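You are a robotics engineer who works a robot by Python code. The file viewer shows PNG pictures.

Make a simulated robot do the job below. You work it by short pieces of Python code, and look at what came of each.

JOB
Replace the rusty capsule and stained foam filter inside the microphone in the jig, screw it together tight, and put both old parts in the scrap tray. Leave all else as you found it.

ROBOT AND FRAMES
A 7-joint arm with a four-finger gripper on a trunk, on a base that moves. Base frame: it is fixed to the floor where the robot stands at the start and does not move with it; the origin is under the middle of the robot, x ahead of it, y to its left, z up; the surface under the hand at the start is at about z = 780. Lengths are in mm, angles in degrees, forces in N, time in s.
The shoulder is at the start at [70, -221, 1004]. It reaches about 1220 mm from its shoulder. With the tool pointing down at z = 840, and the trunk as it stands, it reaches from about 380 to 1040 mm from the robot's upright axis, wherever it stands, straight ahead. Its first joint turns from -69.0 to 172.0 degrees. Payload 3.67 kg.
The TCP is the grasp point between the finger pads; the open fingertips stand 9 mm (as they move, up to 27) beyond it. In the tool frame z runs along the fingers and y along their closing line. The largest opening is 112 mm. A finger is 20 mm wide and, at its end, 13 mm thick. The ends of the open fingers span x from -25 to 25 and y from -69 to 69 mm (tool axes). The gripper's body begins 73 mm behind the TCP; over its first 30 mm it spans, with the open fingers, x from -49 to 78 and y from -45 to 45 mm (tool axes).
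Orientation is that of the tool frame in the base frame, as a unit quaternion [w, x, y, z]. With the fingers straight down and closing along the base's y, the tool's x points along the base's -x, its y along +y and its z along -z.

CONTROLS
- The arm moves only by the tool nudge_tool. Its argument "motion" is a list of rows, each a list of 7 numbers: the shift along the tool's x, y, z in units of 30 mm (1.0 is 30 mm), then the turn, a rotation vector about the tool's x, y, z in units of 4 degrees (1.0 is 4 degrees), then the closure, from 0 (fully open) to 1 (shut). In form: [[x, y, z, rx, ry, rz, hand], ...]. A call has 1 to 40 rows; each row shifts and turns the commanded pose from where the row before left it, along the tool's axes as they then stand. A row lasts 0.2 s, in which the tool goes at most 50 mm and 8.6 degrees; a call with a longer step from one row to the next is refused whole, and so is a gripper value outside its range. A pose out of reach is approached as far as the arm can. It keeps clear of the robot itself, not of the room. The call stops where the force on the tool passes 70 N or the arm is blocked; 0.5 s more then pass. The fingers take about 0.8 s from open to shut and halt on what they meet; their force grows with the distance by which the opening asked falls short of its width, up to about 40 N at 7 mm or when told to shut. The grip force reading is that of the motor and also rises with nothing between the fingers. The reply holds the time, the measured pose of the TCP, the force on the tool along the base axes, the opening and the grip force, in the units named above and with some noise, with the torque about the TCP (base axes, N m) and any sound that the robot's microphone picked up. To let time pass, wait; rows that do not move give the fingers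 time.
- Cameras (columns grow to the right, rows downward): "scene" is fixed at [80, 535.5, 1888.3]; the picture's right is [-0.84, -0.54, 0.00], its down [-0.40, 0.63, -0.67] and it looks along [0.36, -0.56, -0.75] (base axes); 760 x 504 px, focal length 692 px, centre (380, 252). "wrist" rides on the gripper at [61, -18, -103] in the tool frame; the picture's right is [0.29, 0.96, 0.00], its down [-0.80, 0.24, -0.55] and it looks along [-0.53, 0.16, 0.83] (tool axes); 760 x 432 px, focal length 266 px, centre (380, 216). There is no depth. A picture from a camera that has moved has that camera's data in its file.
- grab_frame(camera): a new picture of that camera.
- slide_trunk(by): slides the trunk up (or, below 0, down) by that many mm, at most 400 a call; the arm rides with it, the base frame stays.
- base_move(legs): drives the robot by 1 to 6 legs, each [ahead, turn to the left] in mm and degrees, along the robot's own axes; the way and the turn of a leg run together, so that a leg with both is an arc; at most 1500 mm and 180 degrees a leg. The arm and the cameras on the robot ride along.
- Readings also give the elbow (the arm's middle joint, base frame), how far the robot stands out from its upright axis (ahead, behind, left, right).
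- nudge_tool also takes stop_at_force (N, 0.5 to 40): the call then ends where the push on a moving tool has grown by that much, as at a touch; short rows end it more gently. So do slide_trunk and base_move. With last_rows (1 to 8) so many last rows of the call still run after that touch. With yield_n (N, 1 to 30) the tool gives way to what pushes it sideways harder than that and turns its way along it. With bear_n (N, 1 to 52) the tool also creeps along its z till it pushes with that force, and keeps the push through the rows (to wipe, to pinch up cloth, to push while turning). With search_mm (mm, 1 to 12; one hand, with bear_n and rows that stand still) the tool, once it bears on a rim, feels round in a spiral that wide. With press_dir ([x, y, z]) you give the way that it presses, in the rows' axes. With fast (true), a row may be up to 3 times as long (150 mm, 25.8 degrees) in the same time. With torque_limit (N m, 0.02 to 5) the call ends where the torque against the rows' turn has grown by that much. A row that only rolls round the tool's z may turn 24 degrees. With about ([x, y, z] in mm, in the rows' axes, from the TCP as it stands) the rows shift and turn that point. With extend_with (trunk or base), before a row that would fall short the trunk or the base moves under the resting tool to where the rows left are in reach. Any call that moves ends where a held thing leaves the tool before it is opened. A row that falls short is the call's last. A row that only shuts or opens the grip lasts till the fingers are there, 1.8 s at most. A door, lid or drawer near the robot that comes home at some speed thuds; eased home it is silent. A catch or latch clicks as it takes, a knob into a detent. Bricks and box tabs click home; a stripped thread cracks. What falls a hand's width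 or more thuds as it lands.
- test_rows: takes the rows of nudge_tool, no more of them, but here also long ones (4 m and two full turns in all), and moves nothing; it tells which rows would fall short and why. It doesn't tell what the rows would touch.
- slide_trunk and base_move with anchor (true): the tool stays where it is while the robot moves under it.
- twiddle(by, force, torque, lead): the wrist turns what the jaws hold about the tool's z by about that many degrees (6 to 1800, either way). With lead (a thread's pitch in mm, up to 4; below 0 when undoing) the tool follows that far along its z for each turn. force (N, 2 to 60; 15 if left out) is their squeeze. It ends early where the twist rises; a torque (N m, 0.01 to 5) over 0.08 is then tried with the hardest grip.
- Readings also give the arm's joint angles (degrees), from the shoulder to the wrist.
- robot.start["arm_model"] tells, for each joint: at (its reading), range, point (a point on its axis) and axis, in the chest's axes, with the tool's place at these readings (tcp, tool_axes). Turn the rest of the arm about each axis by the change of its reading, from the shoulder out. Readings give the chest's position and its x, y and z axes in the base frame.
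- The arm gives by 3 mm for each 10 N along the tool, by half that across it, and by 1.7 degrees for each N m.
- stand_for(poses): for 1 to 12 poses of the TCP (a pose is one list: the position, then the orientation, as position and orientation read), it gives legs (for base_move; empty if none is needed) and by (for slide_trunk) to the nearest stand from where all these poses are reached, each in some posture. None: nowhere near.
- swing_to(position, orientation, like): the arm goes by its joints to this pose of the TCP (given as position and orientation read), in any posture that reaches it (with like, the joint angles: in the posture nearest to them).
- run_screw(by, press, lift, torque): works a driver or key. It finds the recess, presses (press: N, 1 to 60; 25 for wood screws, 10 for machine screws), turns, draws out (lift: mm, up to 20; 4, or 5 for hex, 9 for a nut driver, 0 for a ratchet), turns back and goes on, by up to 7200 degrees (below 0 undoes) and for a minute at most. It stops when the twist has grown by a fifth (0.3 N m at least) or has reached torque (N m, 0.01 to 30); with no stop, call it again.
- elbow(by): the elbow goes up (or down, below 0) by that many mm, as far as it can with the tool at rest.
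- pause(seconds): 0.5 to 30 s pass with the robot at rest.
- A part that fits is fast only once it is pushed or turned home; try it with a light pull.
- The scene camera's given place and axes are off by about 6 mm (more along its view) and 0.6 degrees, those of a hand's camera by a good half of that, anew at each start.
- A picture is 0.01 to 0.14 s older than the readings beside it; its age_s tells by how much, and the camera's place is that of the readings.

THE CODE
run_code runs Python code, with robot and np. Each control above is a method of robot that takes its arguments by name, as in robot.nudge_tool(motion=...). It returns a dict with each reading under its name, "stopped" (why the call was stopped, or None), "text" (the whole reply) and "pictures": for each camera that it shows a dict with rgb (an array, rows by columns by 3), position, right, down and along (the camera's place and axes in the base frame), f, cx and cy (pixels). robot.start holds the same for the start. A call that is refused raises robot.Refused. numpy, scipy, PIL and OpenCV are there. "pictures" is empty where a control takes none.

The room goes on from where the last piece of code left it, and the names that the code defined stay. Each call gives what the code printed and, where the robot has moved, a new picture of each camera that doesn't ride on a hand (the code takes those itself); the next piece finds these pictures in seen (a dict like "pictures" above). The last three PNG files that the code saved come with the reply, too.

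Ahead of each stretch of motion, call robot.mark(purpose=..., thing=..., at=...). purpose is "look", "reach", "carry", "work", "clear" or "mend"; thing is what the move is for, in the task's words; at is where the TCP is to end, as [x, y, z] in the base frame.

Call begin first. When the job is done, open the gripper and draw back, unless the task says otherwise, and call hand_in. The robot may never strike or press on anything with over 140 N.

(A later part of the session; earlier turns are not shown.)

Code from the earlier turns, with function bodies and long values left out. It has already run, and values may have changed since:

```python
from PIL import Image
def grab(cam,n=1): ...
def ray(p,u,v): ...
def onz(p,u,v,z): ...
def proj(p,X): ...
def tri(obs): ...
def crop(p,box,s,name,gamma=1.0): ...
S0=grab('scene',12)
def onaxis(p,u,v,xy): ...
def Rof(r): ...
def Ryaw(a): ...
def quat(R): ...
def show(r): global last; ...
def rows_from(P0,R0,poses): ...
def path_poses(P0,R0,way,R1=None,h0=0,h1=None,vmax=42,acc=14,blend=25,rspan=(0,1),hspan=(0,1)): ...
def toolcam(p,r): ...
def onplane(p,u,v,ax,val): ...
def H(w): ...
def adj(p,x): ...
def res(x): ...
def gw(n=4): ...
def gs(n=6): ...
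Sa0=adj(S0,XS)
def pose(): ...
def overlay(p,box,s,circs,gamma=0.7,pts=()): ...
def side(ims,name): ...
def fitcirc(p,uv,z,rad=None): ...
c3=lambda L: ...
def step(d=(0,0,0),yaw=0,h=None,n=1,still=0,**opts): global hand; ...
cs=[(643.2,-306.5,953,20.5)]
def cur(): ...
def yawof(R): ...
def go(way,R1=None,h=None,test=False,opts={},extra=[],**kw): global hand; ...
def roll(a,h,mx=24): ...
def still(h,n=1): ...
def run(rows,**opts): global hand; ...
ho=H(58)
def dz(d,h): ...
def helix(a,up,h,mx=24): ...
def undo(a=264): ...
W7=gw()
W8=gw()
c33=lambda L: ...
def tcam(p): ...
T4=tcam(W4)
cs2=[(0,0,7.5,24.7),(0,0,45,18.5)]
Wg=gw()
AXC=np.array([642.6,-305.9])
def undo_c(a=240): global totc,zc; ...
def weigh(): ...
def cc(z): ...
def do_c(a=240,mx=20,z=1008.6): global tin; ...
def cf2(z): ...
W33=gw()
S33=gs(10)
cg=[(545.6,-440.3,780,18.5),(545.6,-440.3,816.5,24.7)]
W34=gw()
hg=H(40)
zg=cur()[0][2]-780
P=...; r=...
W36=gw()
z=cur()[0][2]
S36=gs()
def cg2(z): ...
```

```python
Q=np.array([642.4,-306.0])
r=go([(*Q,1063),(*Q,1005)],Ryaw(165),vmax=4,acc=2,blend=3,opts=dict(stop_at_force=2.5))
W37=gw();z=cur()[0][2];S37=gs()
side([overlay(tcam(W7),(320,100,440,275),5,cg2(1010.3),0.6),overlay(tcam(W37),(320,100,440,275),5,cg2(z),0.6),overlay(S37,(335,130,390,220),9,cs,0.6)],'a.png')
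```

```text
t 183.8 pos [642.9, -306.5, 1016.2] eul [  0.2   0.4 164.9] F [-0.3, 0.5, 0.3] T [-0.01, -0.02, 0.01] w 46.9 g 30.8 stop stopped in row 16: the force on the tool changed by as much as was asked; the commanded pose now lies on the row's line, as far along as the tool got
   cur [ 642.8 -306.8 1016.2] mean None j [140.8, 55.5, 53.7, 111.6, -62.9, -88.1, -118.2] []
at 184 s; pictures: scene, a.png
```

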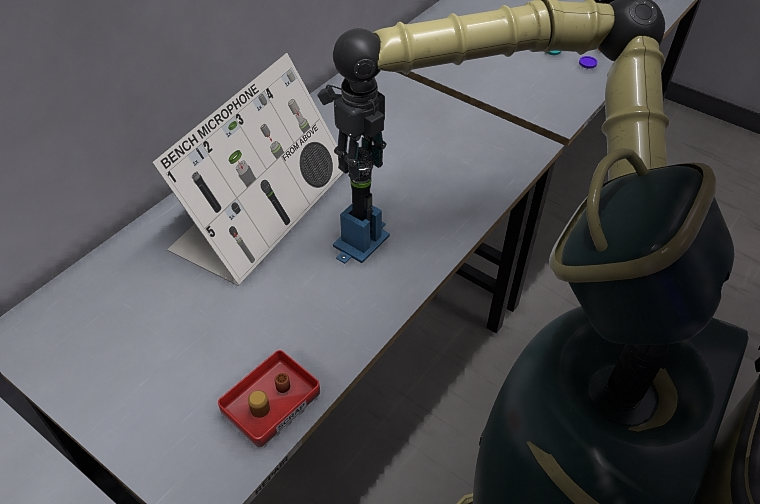

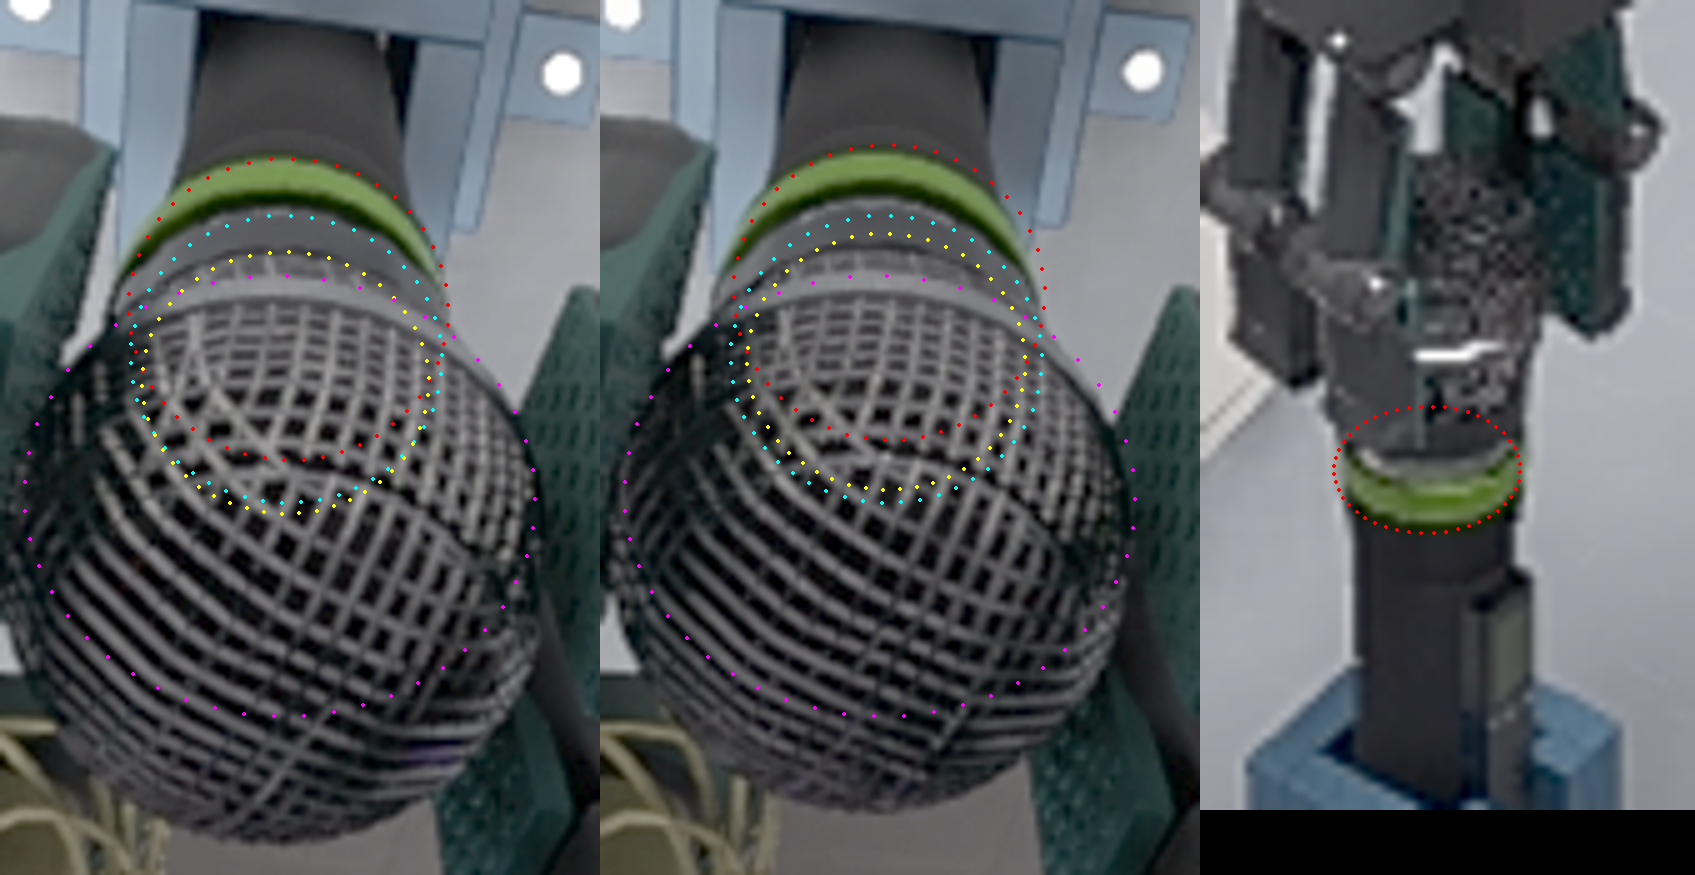

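```python
robot.mark(purpose='work',thing='microphone grille',at=[642.4,-306,1008])
r=run(still(hg,4),bear_n=6,search_mm=2.5)
print(r['text'])
W38=gw();z=cur()[0][2];S38=gs()
side([overlay(tcam(W37),(320,100,440,275),5,cg2(1016.2),0.6),overlay(tcam(W38),(320,100,440,275),5,cg2(z),0.6),overlay(S38,(335,130,390,220),9,cs,0.6)],'a.png')
```

```text
t 201.1 pos [640.8, -307.1, 1010.5] eul [ -0.2  -0.3 163.8] F [0.8, 1.3, 4.7] T [0.13, -0.12, 0.02] w 46.9 g 31.3 stop None
   cur [ 640.5 -306.7 1011.2] mean [0.39, 0.26, 5.44] j [142.7, 54.8, 50.4, 111.9, -61.7, -86.2, -117.9] []
t: 201.1
position: [640.8, -307.1, 1010.5]
orientation: [-0.002, 0.99, -0.141, -0.002]
ft_force: [0.8, 1.3, 4.7]
mean force: [0.39, 0.26, 5.44]
ft_torque: [0.13, -0.12, 0.02]
width: 46.9
grasp_force: 31.3
joint angles: [142.7, 54.8, 50.4, 111.9, -61.7, -86.2, -117.9]
elbow: [286.1, -630.0, 1246.0]
joints allow a turn about the tool's z of: [360.0, -50.0]
the tool went since the first touch: [-1.1, -0.4, -0.3]
trunk travel left (down, up): [-452.0, 388.0]
robot x, y, heading: [0.0, -1.5, 0.2]
stands out: [730.0, 280.0, 300.0, 727.0]
chest position: [0.1, 0.2, 1003.6]
chest axes: [[1.0, -0.0002, 0.0], [0.0002, 1.0, 0.0001], [0.0, -0.0001, 1.0]]
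at 201 s; pictures: scene, a.png
```

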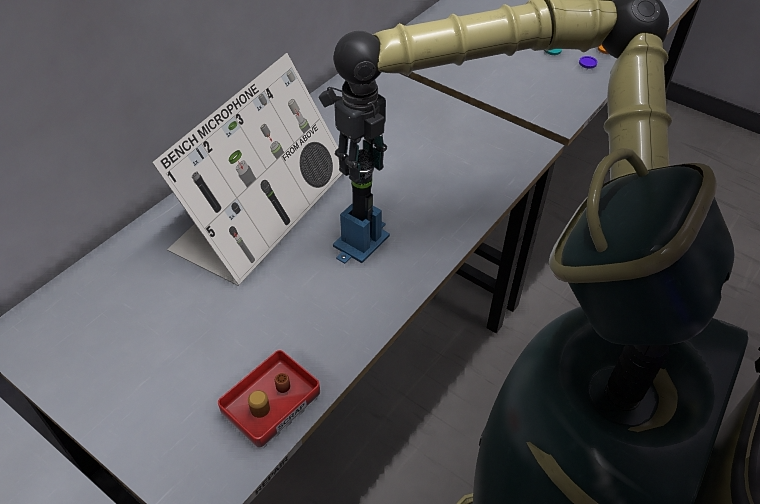

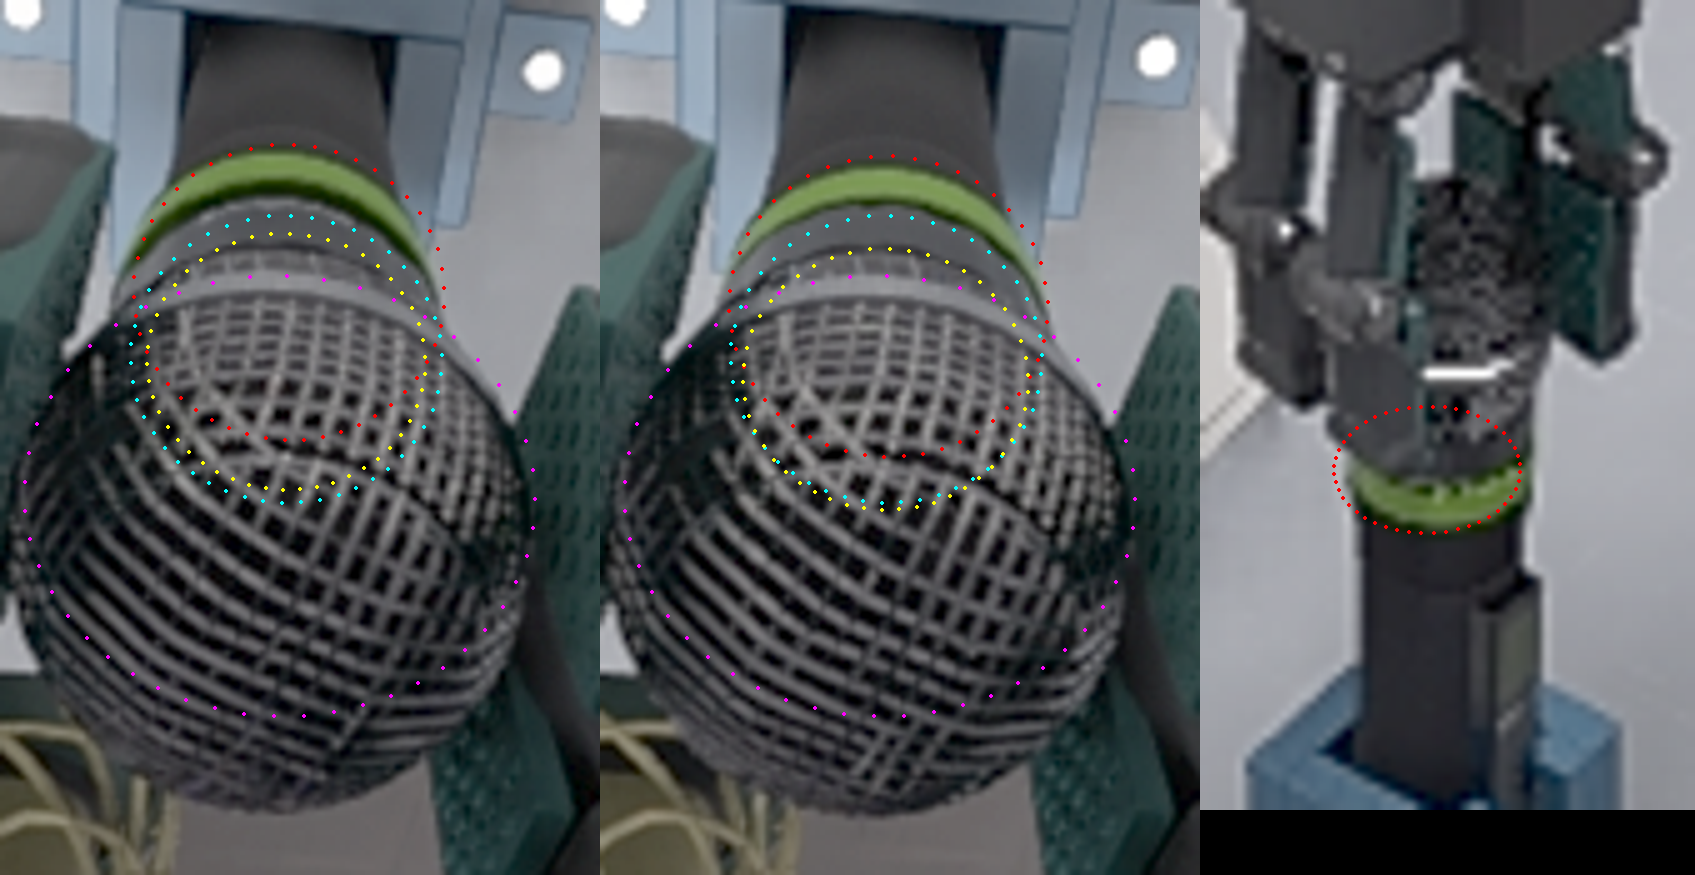

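```python
d=cur()[1].inv().apply([1.6,0.7,0])/30
y0=yawof(cur()[1])
r=run([[d[0],d[1],0,0,0,1,hg]]+roll(116,hg,12)+roll(144,hg,21),bear_n=4,torque_limit=0.2)
tg=(y0-yawof(cur()[1]))%360
W39=gw();z=cur()[0][2];S39=gs()
side([overlay(tcam(W39),(320,100,440,275),5,cg2(z),0.6),overlay(Sa0,(335,130,390,220),9,cs,0.6),overlay(S39,(335,130,390,220),9,cs,0.6)],'a.png')
```

```text
t 205.7 pos [641.5, -306.4, 1011.1] eul [  0.    0.6 -99.5] F [1.5, 4.6, 5.2] T [0.13, -0.16, 0.01] w 46.9 g 31.4 stop None
   cur [ 641.9 -306.1 1011. ] mean None j [165.3, 9.2, -3.1, 111.9, -9.6, -53.0, 99.9] []
at 206 s; pictures: scene, a.png
```

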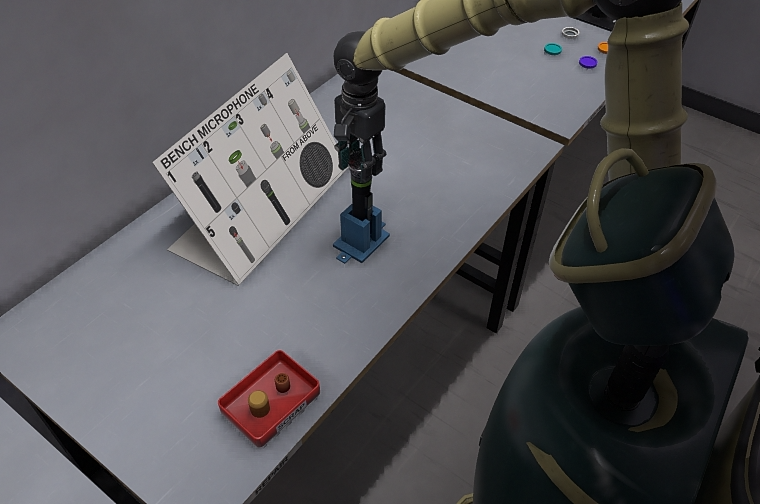

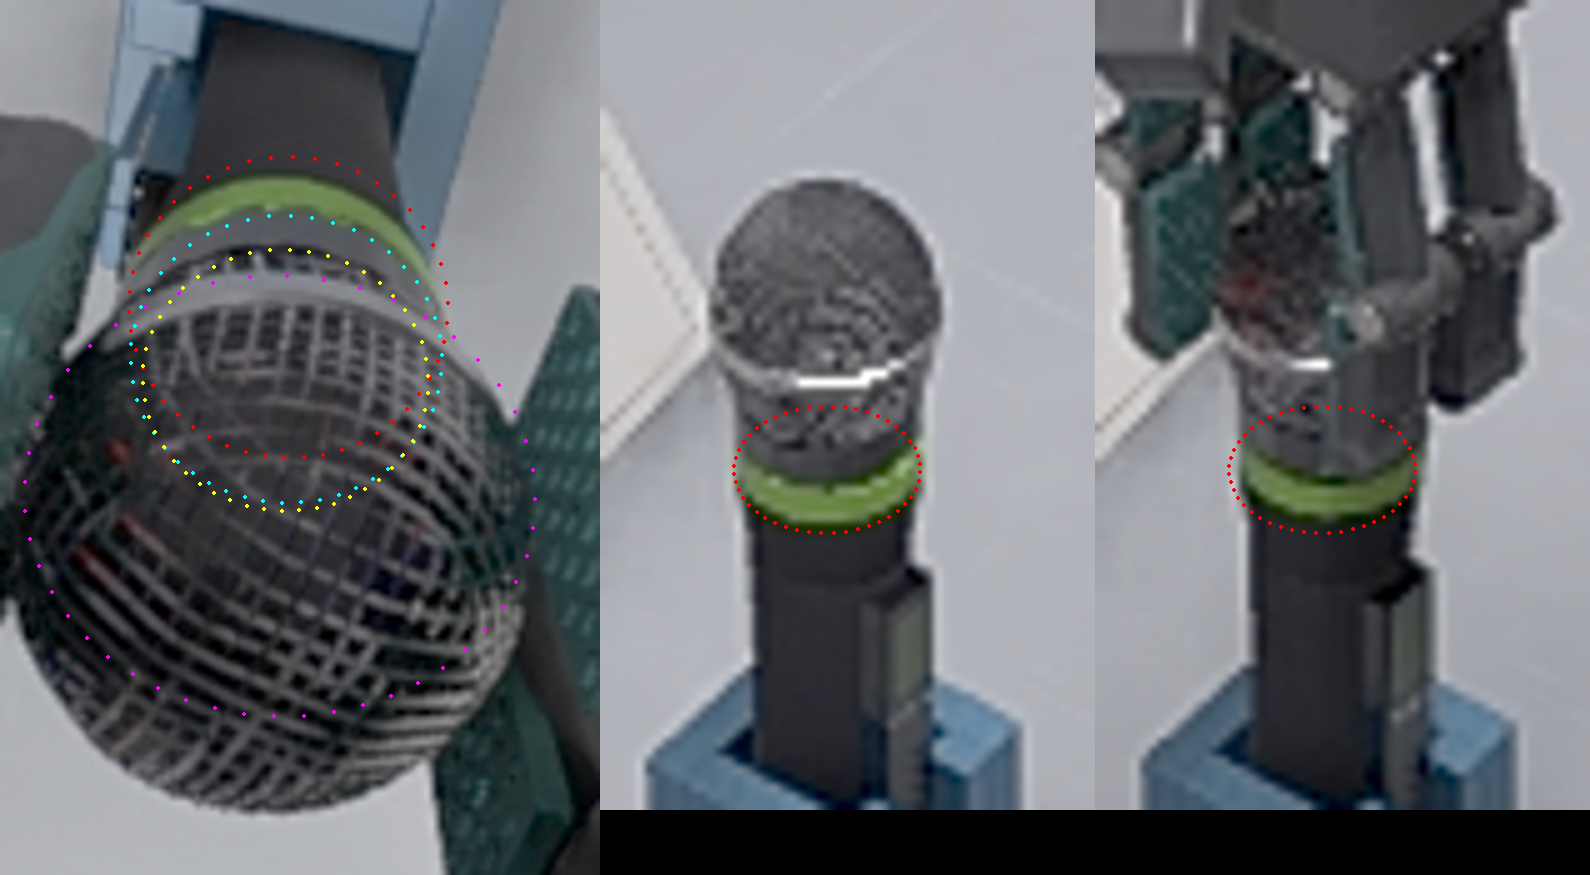

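```python
hgl=H(43.3)
def do_g(a=264,mx=22,z=1007):
    global tg
    r=run(still(ho)+roll(-a,ho))
    r=go([(642.4,-305.9,z)],extra=still(hgl))
    y0=yawof(cur()[1])
    r=run(roll(a,hgl,mx),bear_n=3,torque_limit=0.18)
    tg+=(y0-yawof(cur()[1])+10)%360-10
    return r
r=do_g(z=1007)
if not r['stopped']: r=do_g(z=1006)
print(tg)
W40=gw();z=cur()[0][2];S40=gs()
side([overlay(tcam(W40),(320,100,440,275),5,cg2(z),0.6),overlay(Sa0,(335,130,390,220),9,cs,0.6),overlay(S40,(335,130,390,220),9,cs,0.6)],'a.png')
```

```text
t 209.8 pos [641.6, -305.1, 1009.4] eul [  0.2   0.  165.2] F [-0.1, -0.3, 0.6] T [0.0, -0.02, 0.0] w 58.0 g 0.0 stop None
   cur [ 641.5 -306.  1009.5] mean None j [146.2, 52.6, 45.2, 111.9, -60.0, -83.4, -120.6] []
t 211.2 pos [643.0, -306.7, 1006.7] eul [1.000e-01 0.000e+00 1.651e+02] F [-0.5, -0.2, -1.0] T [-0.01, -0.02, 0.03] w 46.2 g 11.7 stop None
   cur [ 642.8 -307.3 1007.1] mean None j [146.1, 52.6, 45.1, 111.9, -60.1, -83.2, -120.5] []
t 215.2 pos [642.7, -305.9, 1004.3] eul [  0.    0.4 -98.9] F [-0.6, -0.3, 2.2] T [0.05, -0.06, 0.0] w 45.8 g 9.7 stop None
   cur [ 642.  -305.7 1003.3] mean None j [164.1, 2.3, -8.2, 112.2, 0.6, -51.8, 90.2] []
t 218.5 pos [642.9, -306.2, 1004.0] eul [ -0.2  -0.3 164.8] F [-0.1, 0.2, -0.4] T [0.02, -0.01, 0.01] w 57.3 g 0.1 stop None
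   cur [ 643.  -306.4 1003.7] mean None j [148.7, 50.8, 40.7, 112.1, -58.2, -80.3, -121.9] []
t 219.9 pos [642.3, -305.7, 1006.3] eul [1.000e-01 2.000e-01 1.647e+02] F [0.9, 0.1, 4.1] T [0.08, -0.03, 0.01] w 46.5 g 11.3 stop None
   cur [ 642.3 -306.2 1006.2] mean None j [149.1, 50.6, 40.7, 112.2, -58.4, -80.4, -121.6] []
t 223.9 pos [642.3, -305.5, 1003.1] eul [  0.1   0.2 -99.8] F [2.1, 0.9, 2.9] T [0.05, -0.05, 0.01] w 45.7 g 10.5 stop None
   cur [ 642.4 -306.  1003.9] mean None j [163.1, -3.1, -12.2, 112.2, 8.2, -52.0, 83.8] []
791.6969016222376
at 224 s; pictures: scene, a.png
```

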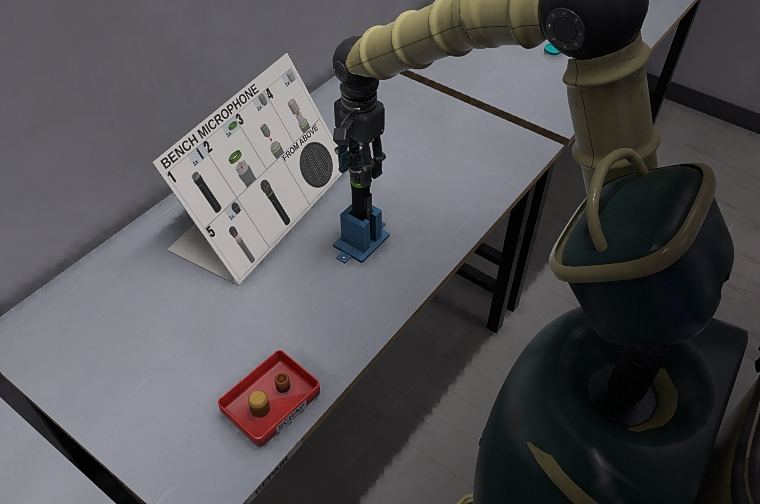

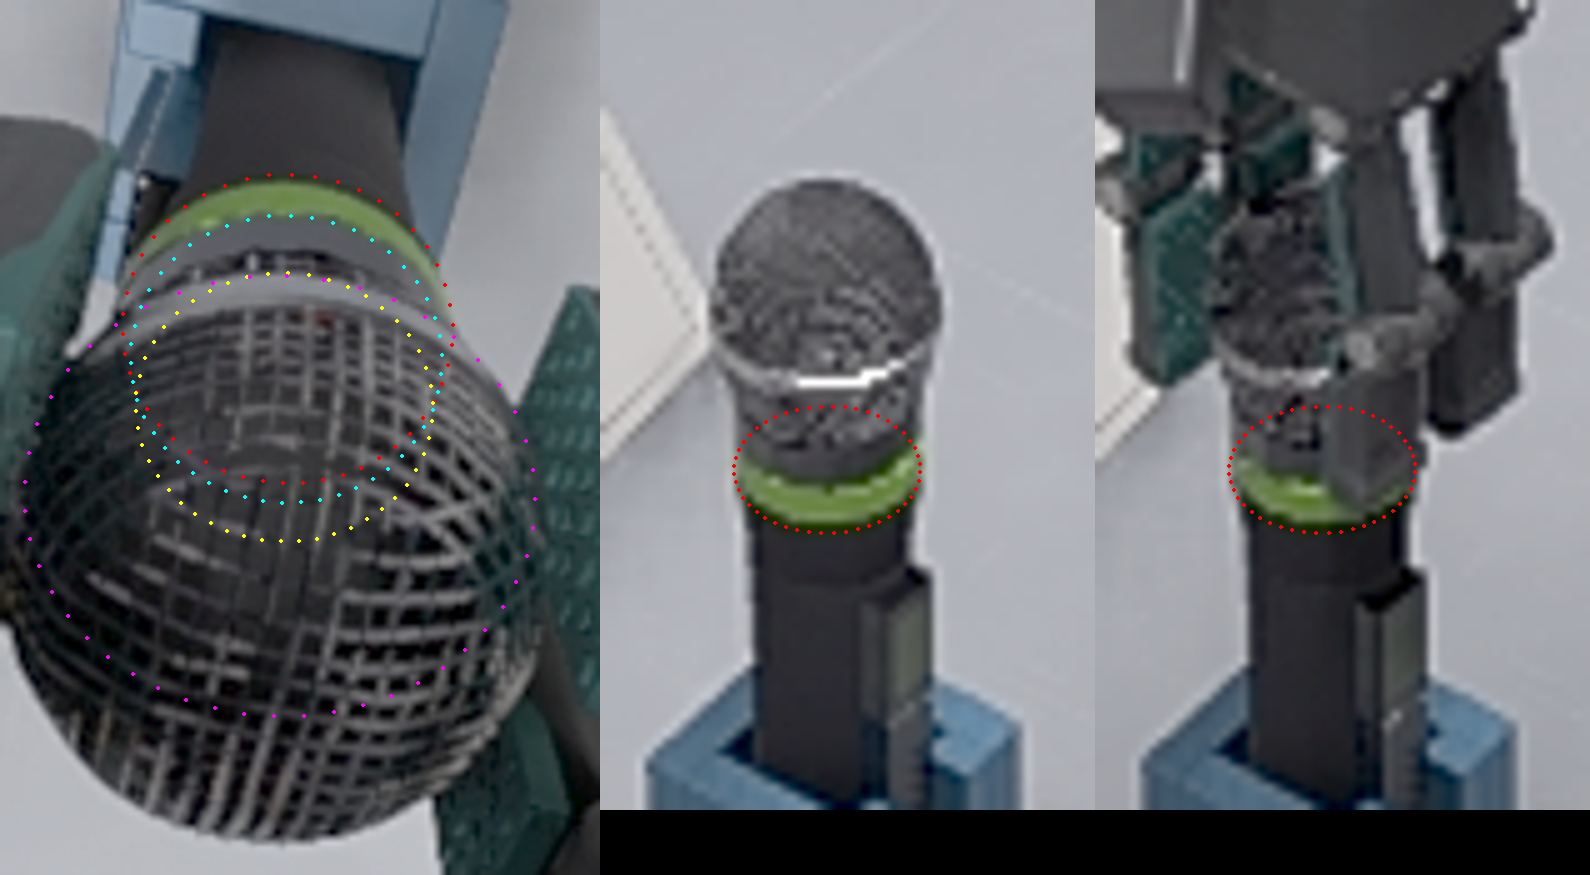

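```python
r=do_g(mx=9,z=1004.5)
print(tg)
W41=gw();z=cur()[0][2];S41=gs()
side([overlay(tcam(W41),(320,100,440,275),5,cg2(z),0.6),overlay(Sa0,(335,130,390,220),9,cs,0.6),overlay(S41,(335,130,390,220),9,cs,0.6)],'a.png')
```

```text
t 227.1 pos [641.9, -305.4, 1003.0] eul [-0.000e+00  1.000e-01  1.651e+02] F [-0.3, 0.0, 0.3] T [0.04, 0.0, 0.0] w 57.3 g 0.0 stop None
   cur [ 641.6 -306.1 1002.6] mean None j [151.2, 48.8, 37.0, 112.2, -56.7, -78.1, -123.2] []
t 228.0 pos [642.8, -306.0, 1005.3] eul [-0.000e+00  1.000e-01  1.651e+02] F [0.4, 0.0, 0.6] T [-0.02, -0.01, 0.0] w 46.7 g 15.4 stop None
   cur [ 643.  -306.1 1004.9] mean None j [151.3, 48.7, 37.1, 112.1, -56.5, -78.2, -123.3] []
t 234.5 pos [641.5, -305.4, 1003.0] eul [  0.3   0.  -99.4] F [0.6, -0.1, 2.6] T [0.02, -0.08, 0.01] w 46.5 g 14.0 stop None
   cur [ 641.2 -304.9 1003. ] mean None j [162.3, -7.5, -15.5, 112.4, 14.6, -52.7, 77.7] []
1056.2138178511611
at 234 s; pictures: scene, a.png
```

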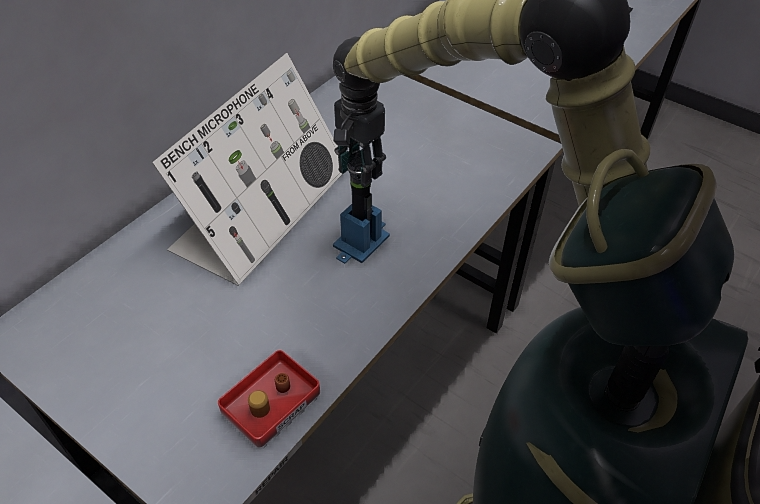

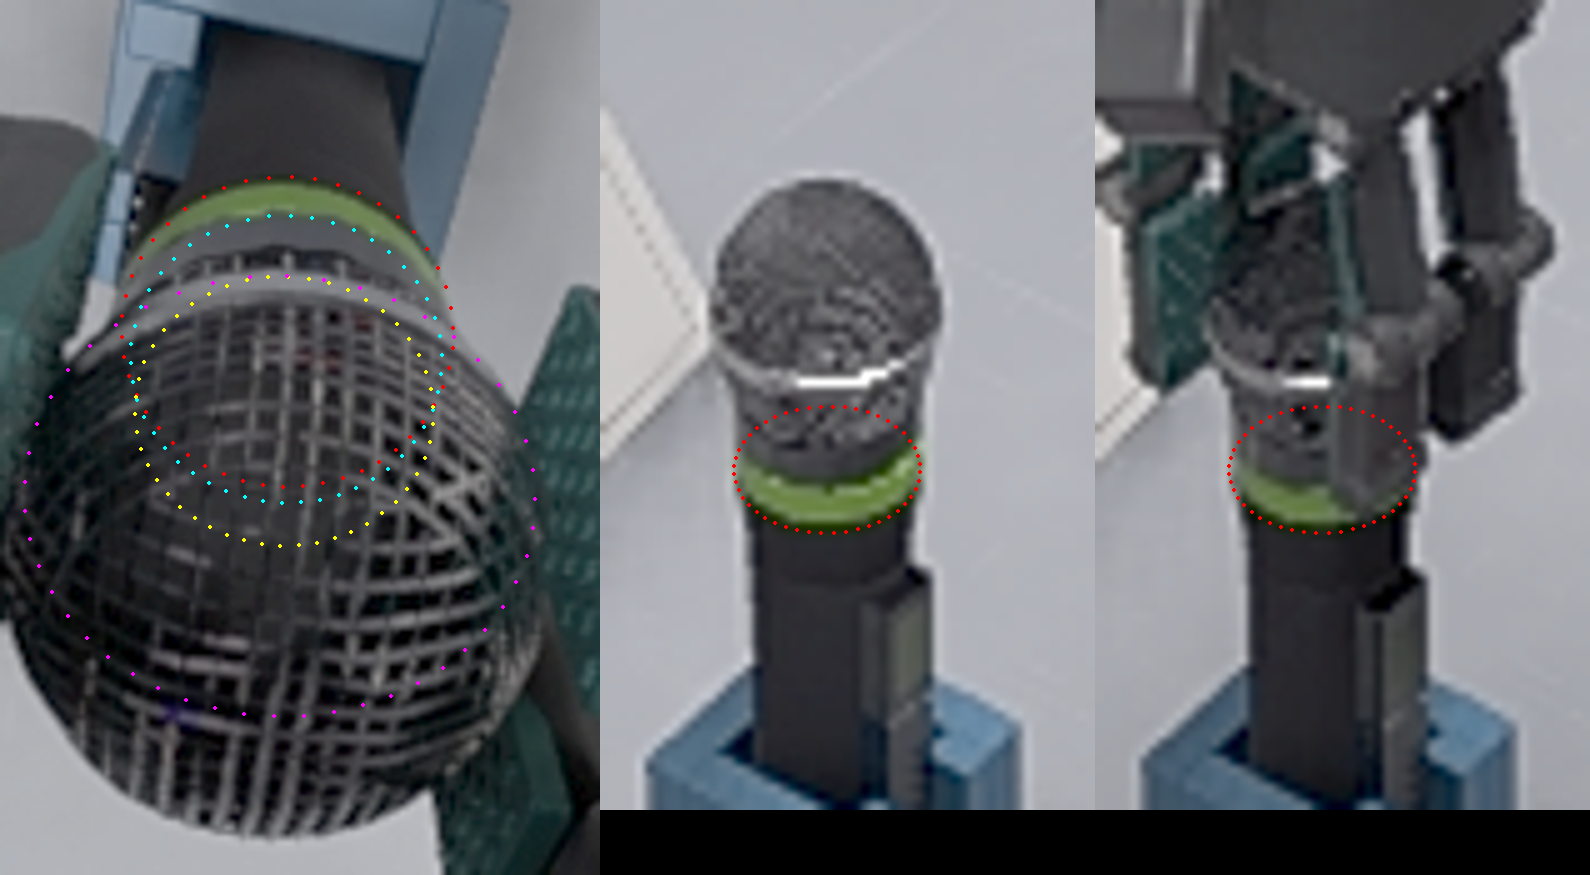

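```python
hgf=H(38)
y0=yawof(cur()[1])
r=run(still(hgf)+roll(78,hgf,2),torque_limit=0.6)
print(r['text']);tg+=(y0-yawof(cur()[1])+10)%360-10;print(tg)
W42=gw();z=cur()[0][2];S42=gs()
side([overlay(tcam(W41),(320,100,440,275),5,[],0.6),overlay(tcam(W42),(320,100,440,275),5,[],0.6),overlay(S42,(335,130,390,220),9,cs,0.6)],'a.png')
```

```text
t 242.8 pos [642.3, -306.3, 1002.4] eul [-0.000e+00 -1.000e-01 -1.469e+02] F [0.2, -1.0, 0.3] T [0.04, -0.02, 0.09] w 46.5 g 36.5 stop stopped in row 26: the torque grew by the amount asked; the commanded pose is now the measured one
   cur [ 642.2 -306.3 1003.4] mean None j [160.1, -13.3, -20.7, 112.1, 22.9, -55.3, 117.6] []
t: 242.8
position: [642.3, -306.3, 1002.4]
orientation: [0.0, 0.959, 0.285, -0.001]
ft_force: [0.2, -1.0, 0.3]
ft_torque: [0.04, -0.02, 0.09]
width: 46.5
grasp_force: 36.5
joint angles: [160.1, -13.3, -20.7, 112.1, 22.9, -55.3, 117.6]
elbow: [276.3, -114.3, 1472.7]
joints allow a turn about the tool's z of: [0.0, -360.0]
trunk travel left (down, up): [-452.0, 388.0]
robot x, y, heading: [0.0, -1.5, 0.2]
stands out: [711.0, 280.0, 300.0, 370.0]
chest position: [0.6, 0.6, 1003.8]
chest axes: [[1.0, 0.0002, -0.0001], [-0.0002, 1.0, 0.0003], [0.0001, -0.0003, 1.0]]
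stopped in row 26: the torque grew by the amount asked; the commanded pose is now the measured one
1103.6920578346142
at 243 s; pictures: scene, a.png
```

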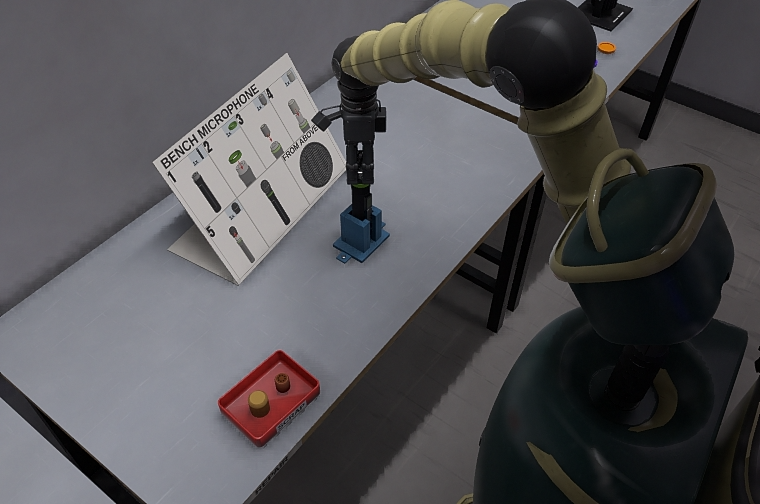

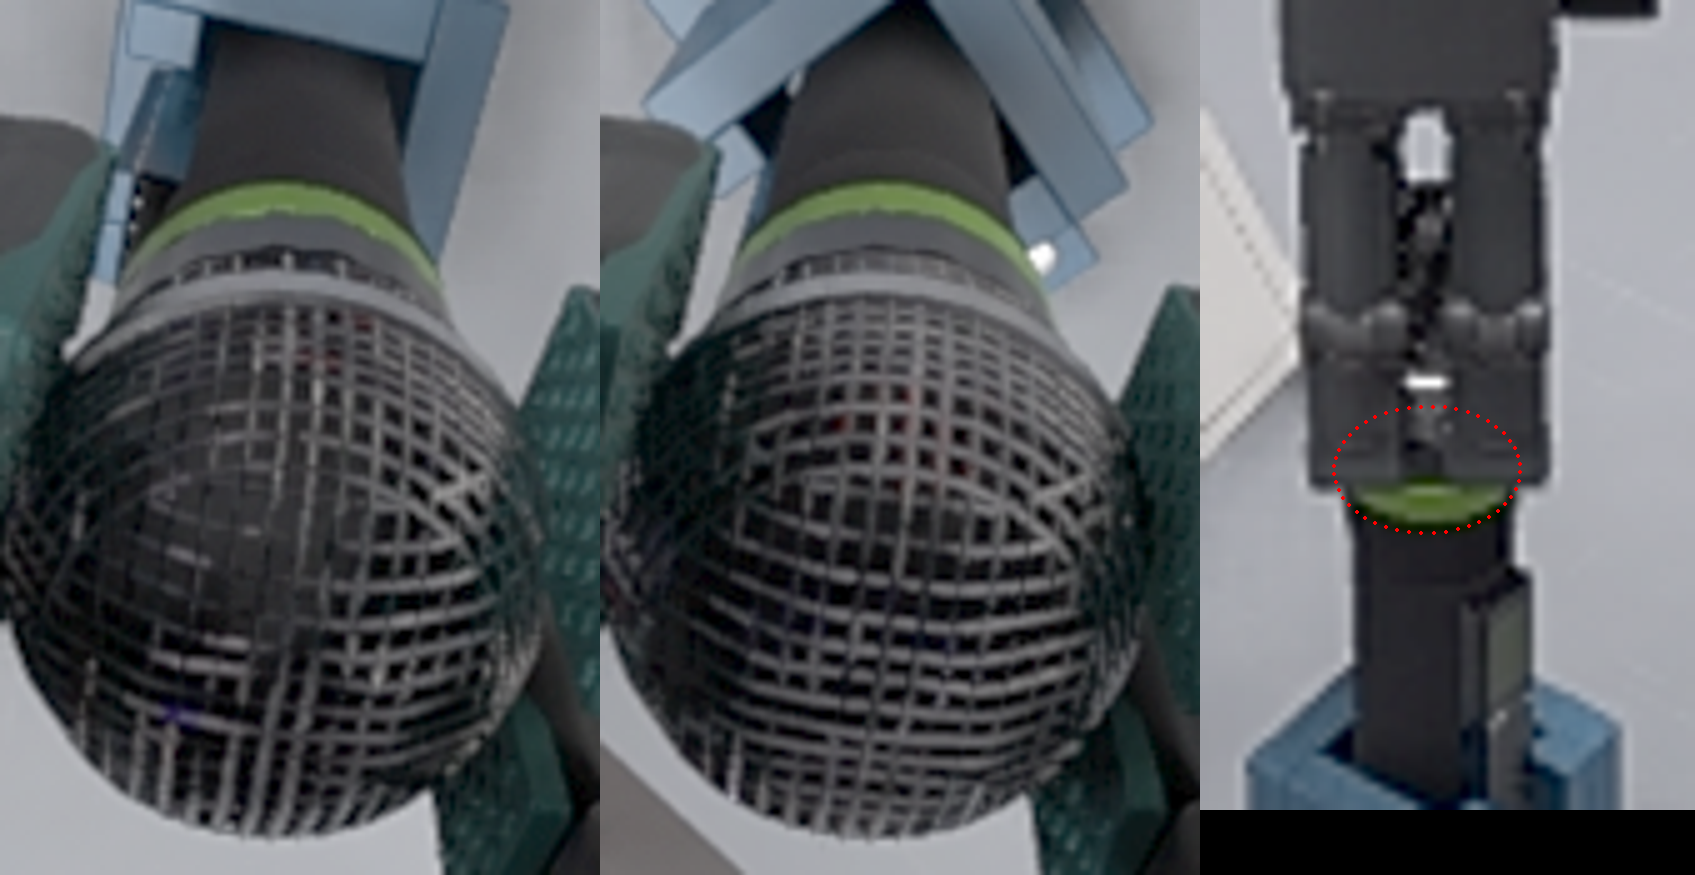

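```python
robot.mark(purpose='clear',thing='microphone grille',at=[590,-370,1140])
r=run(still(H(68)))
P=cur()[0]
r=go([(P[0],P[1],1105),(590,-370,1140)],h=0.0,blend=35,hspan=(0.1,0.9))
W43=gw();S43=gs(12)
side([overlay(Sa0,(325,140,400,270),7,[],0.6),overlay(S43,(325,140,400,270),7,[],0.6),overlay(S43,(210,335,330,455),6,[],0.8)],'a.png')
crop(W43,(0,0,760,432),2,'b.png',0.8)
d=np.abs(S43['rgb'].astype(int)-S0['rgb'].astype(int)).max(2);Image.fromarray(np.clip(d*4,0,255).astype(np.uint8)).save('c.png')
```

```text
t 243.3 pos [642.3, -304.9, 1003.2] eul [-0.000e+00 -1.000e-01 -1.469e+02] F [-0.7, -0.7, -0.2] T [-0.01, 0.0, 0.01] w 68.1 g 0.0 stop None
   cur [ 642.8 -304.9 1002.9] mean [-0.15, -0.05, 0.29] j [160.1, -13.4, -20.6, 112.2, 23.0, -55.3, 117.5] []
t 245.2 pos [588.7, -372.7, 1139.8] eul [ 1.00e-01  2.00e-01 -1.47e+02] F [-0.1, 0.1, -0.8] T [0.01, 0.01, 0.02] w 111.6 g 0.0 stop None
   cur [ 588.6 -372.6 1139.7] mean None j [169.7, -11.6, -28.0, 108.1, 16.2, -68.6, 114.5] []
at 245 s; pictures: scene, a.png, b.png, c.png
```

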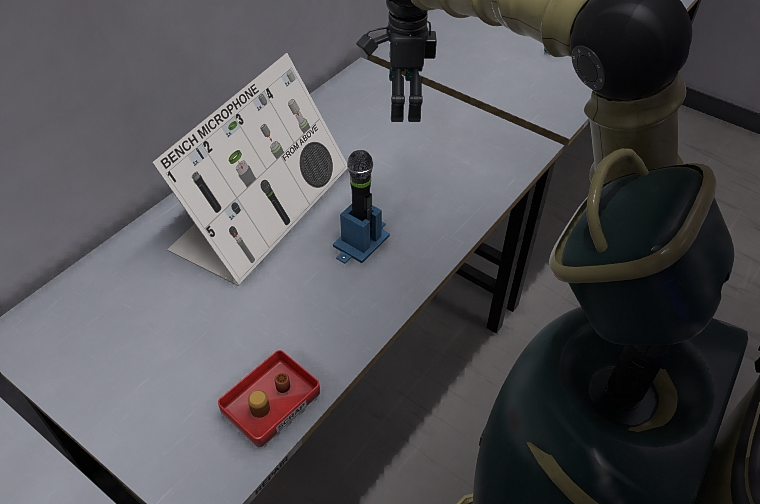

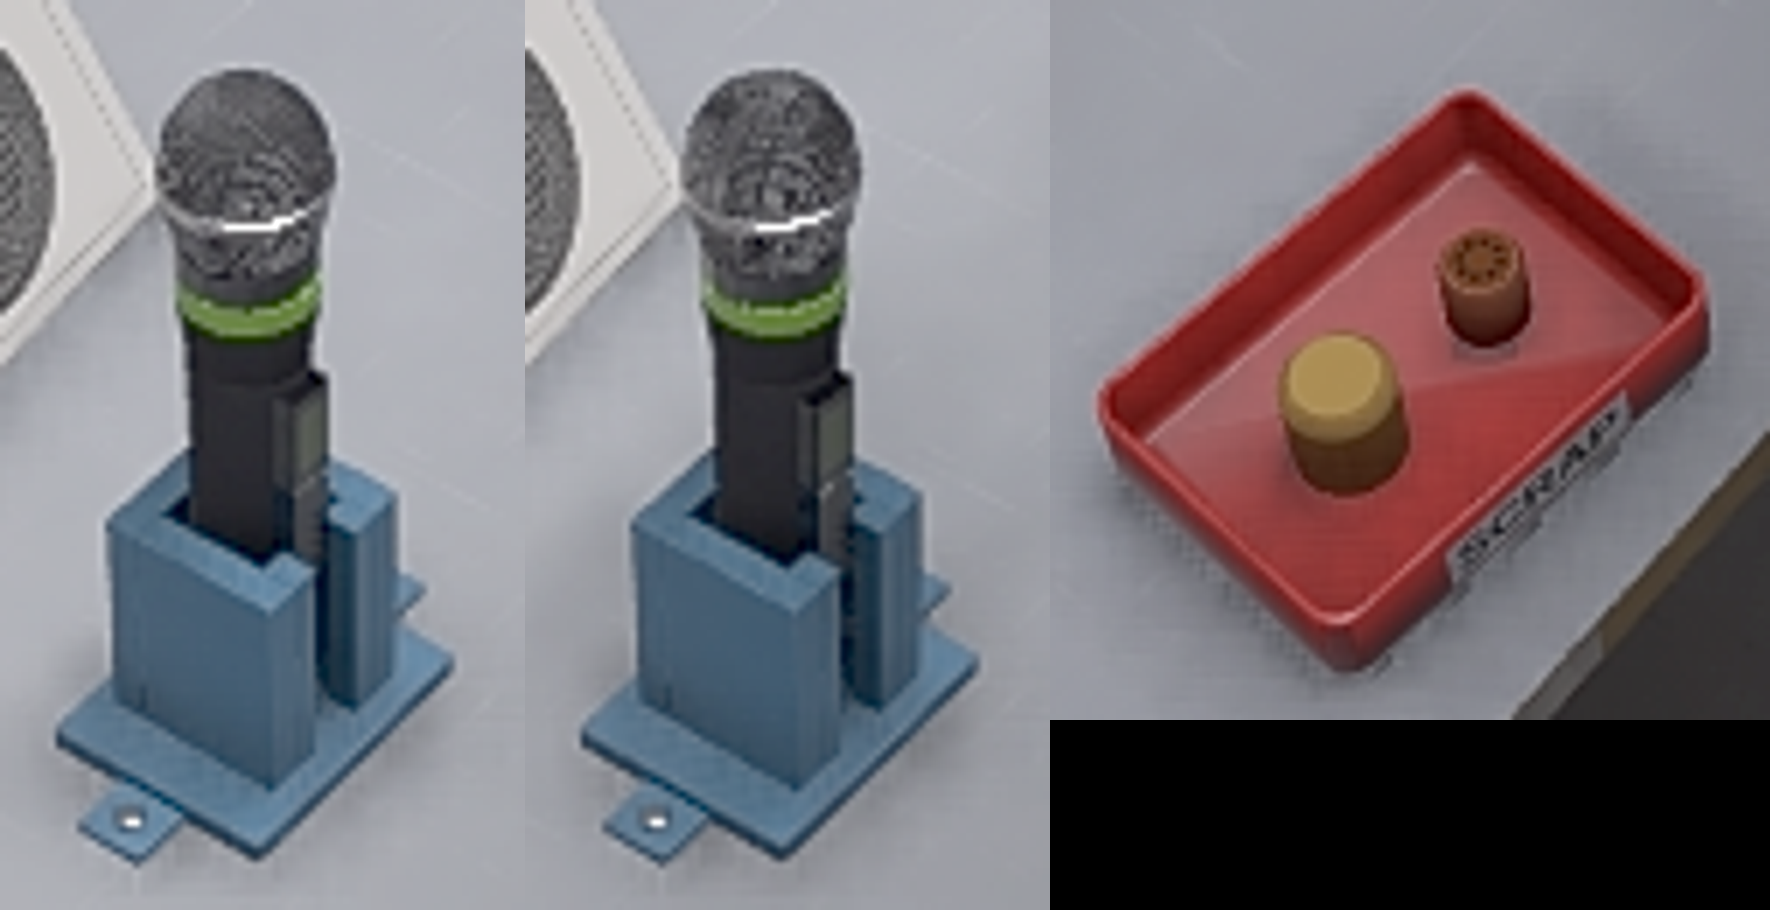

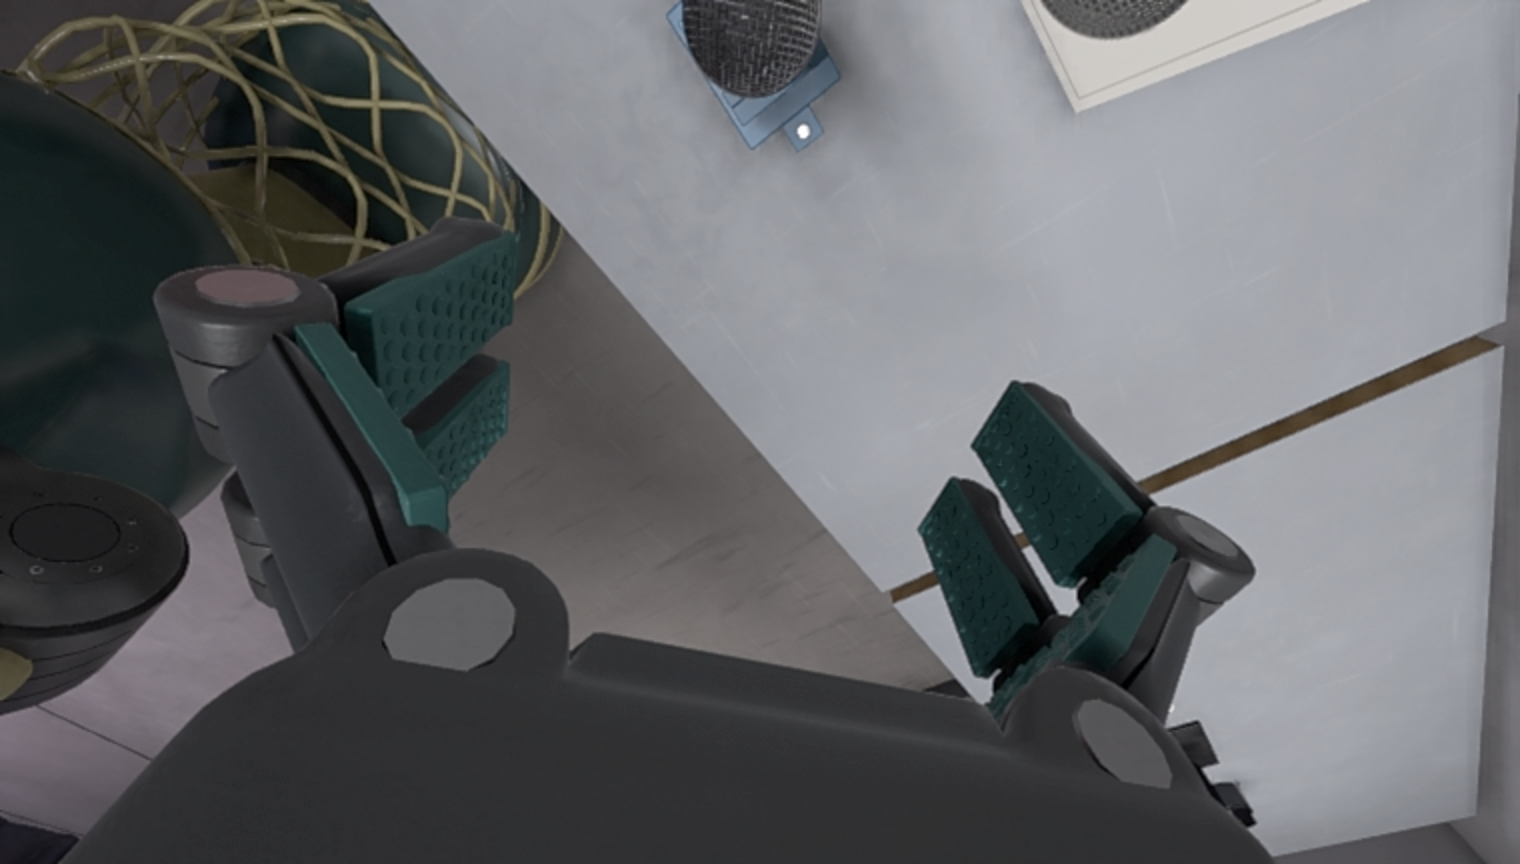

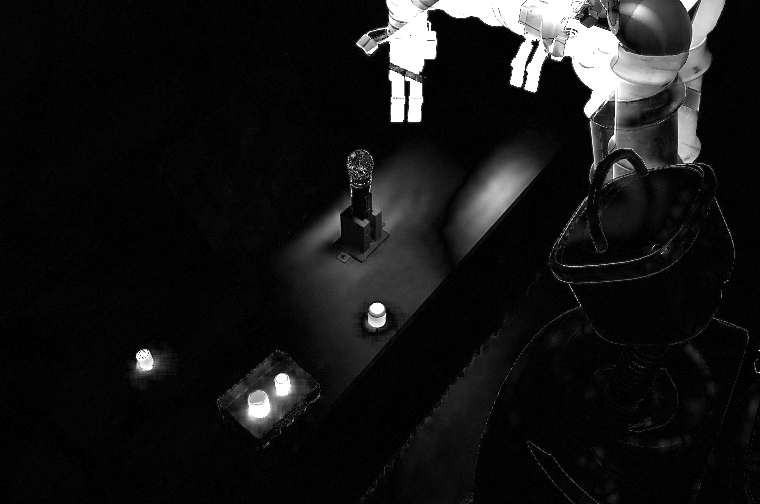

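Request:
hand_in()

```text
Handed in.
```

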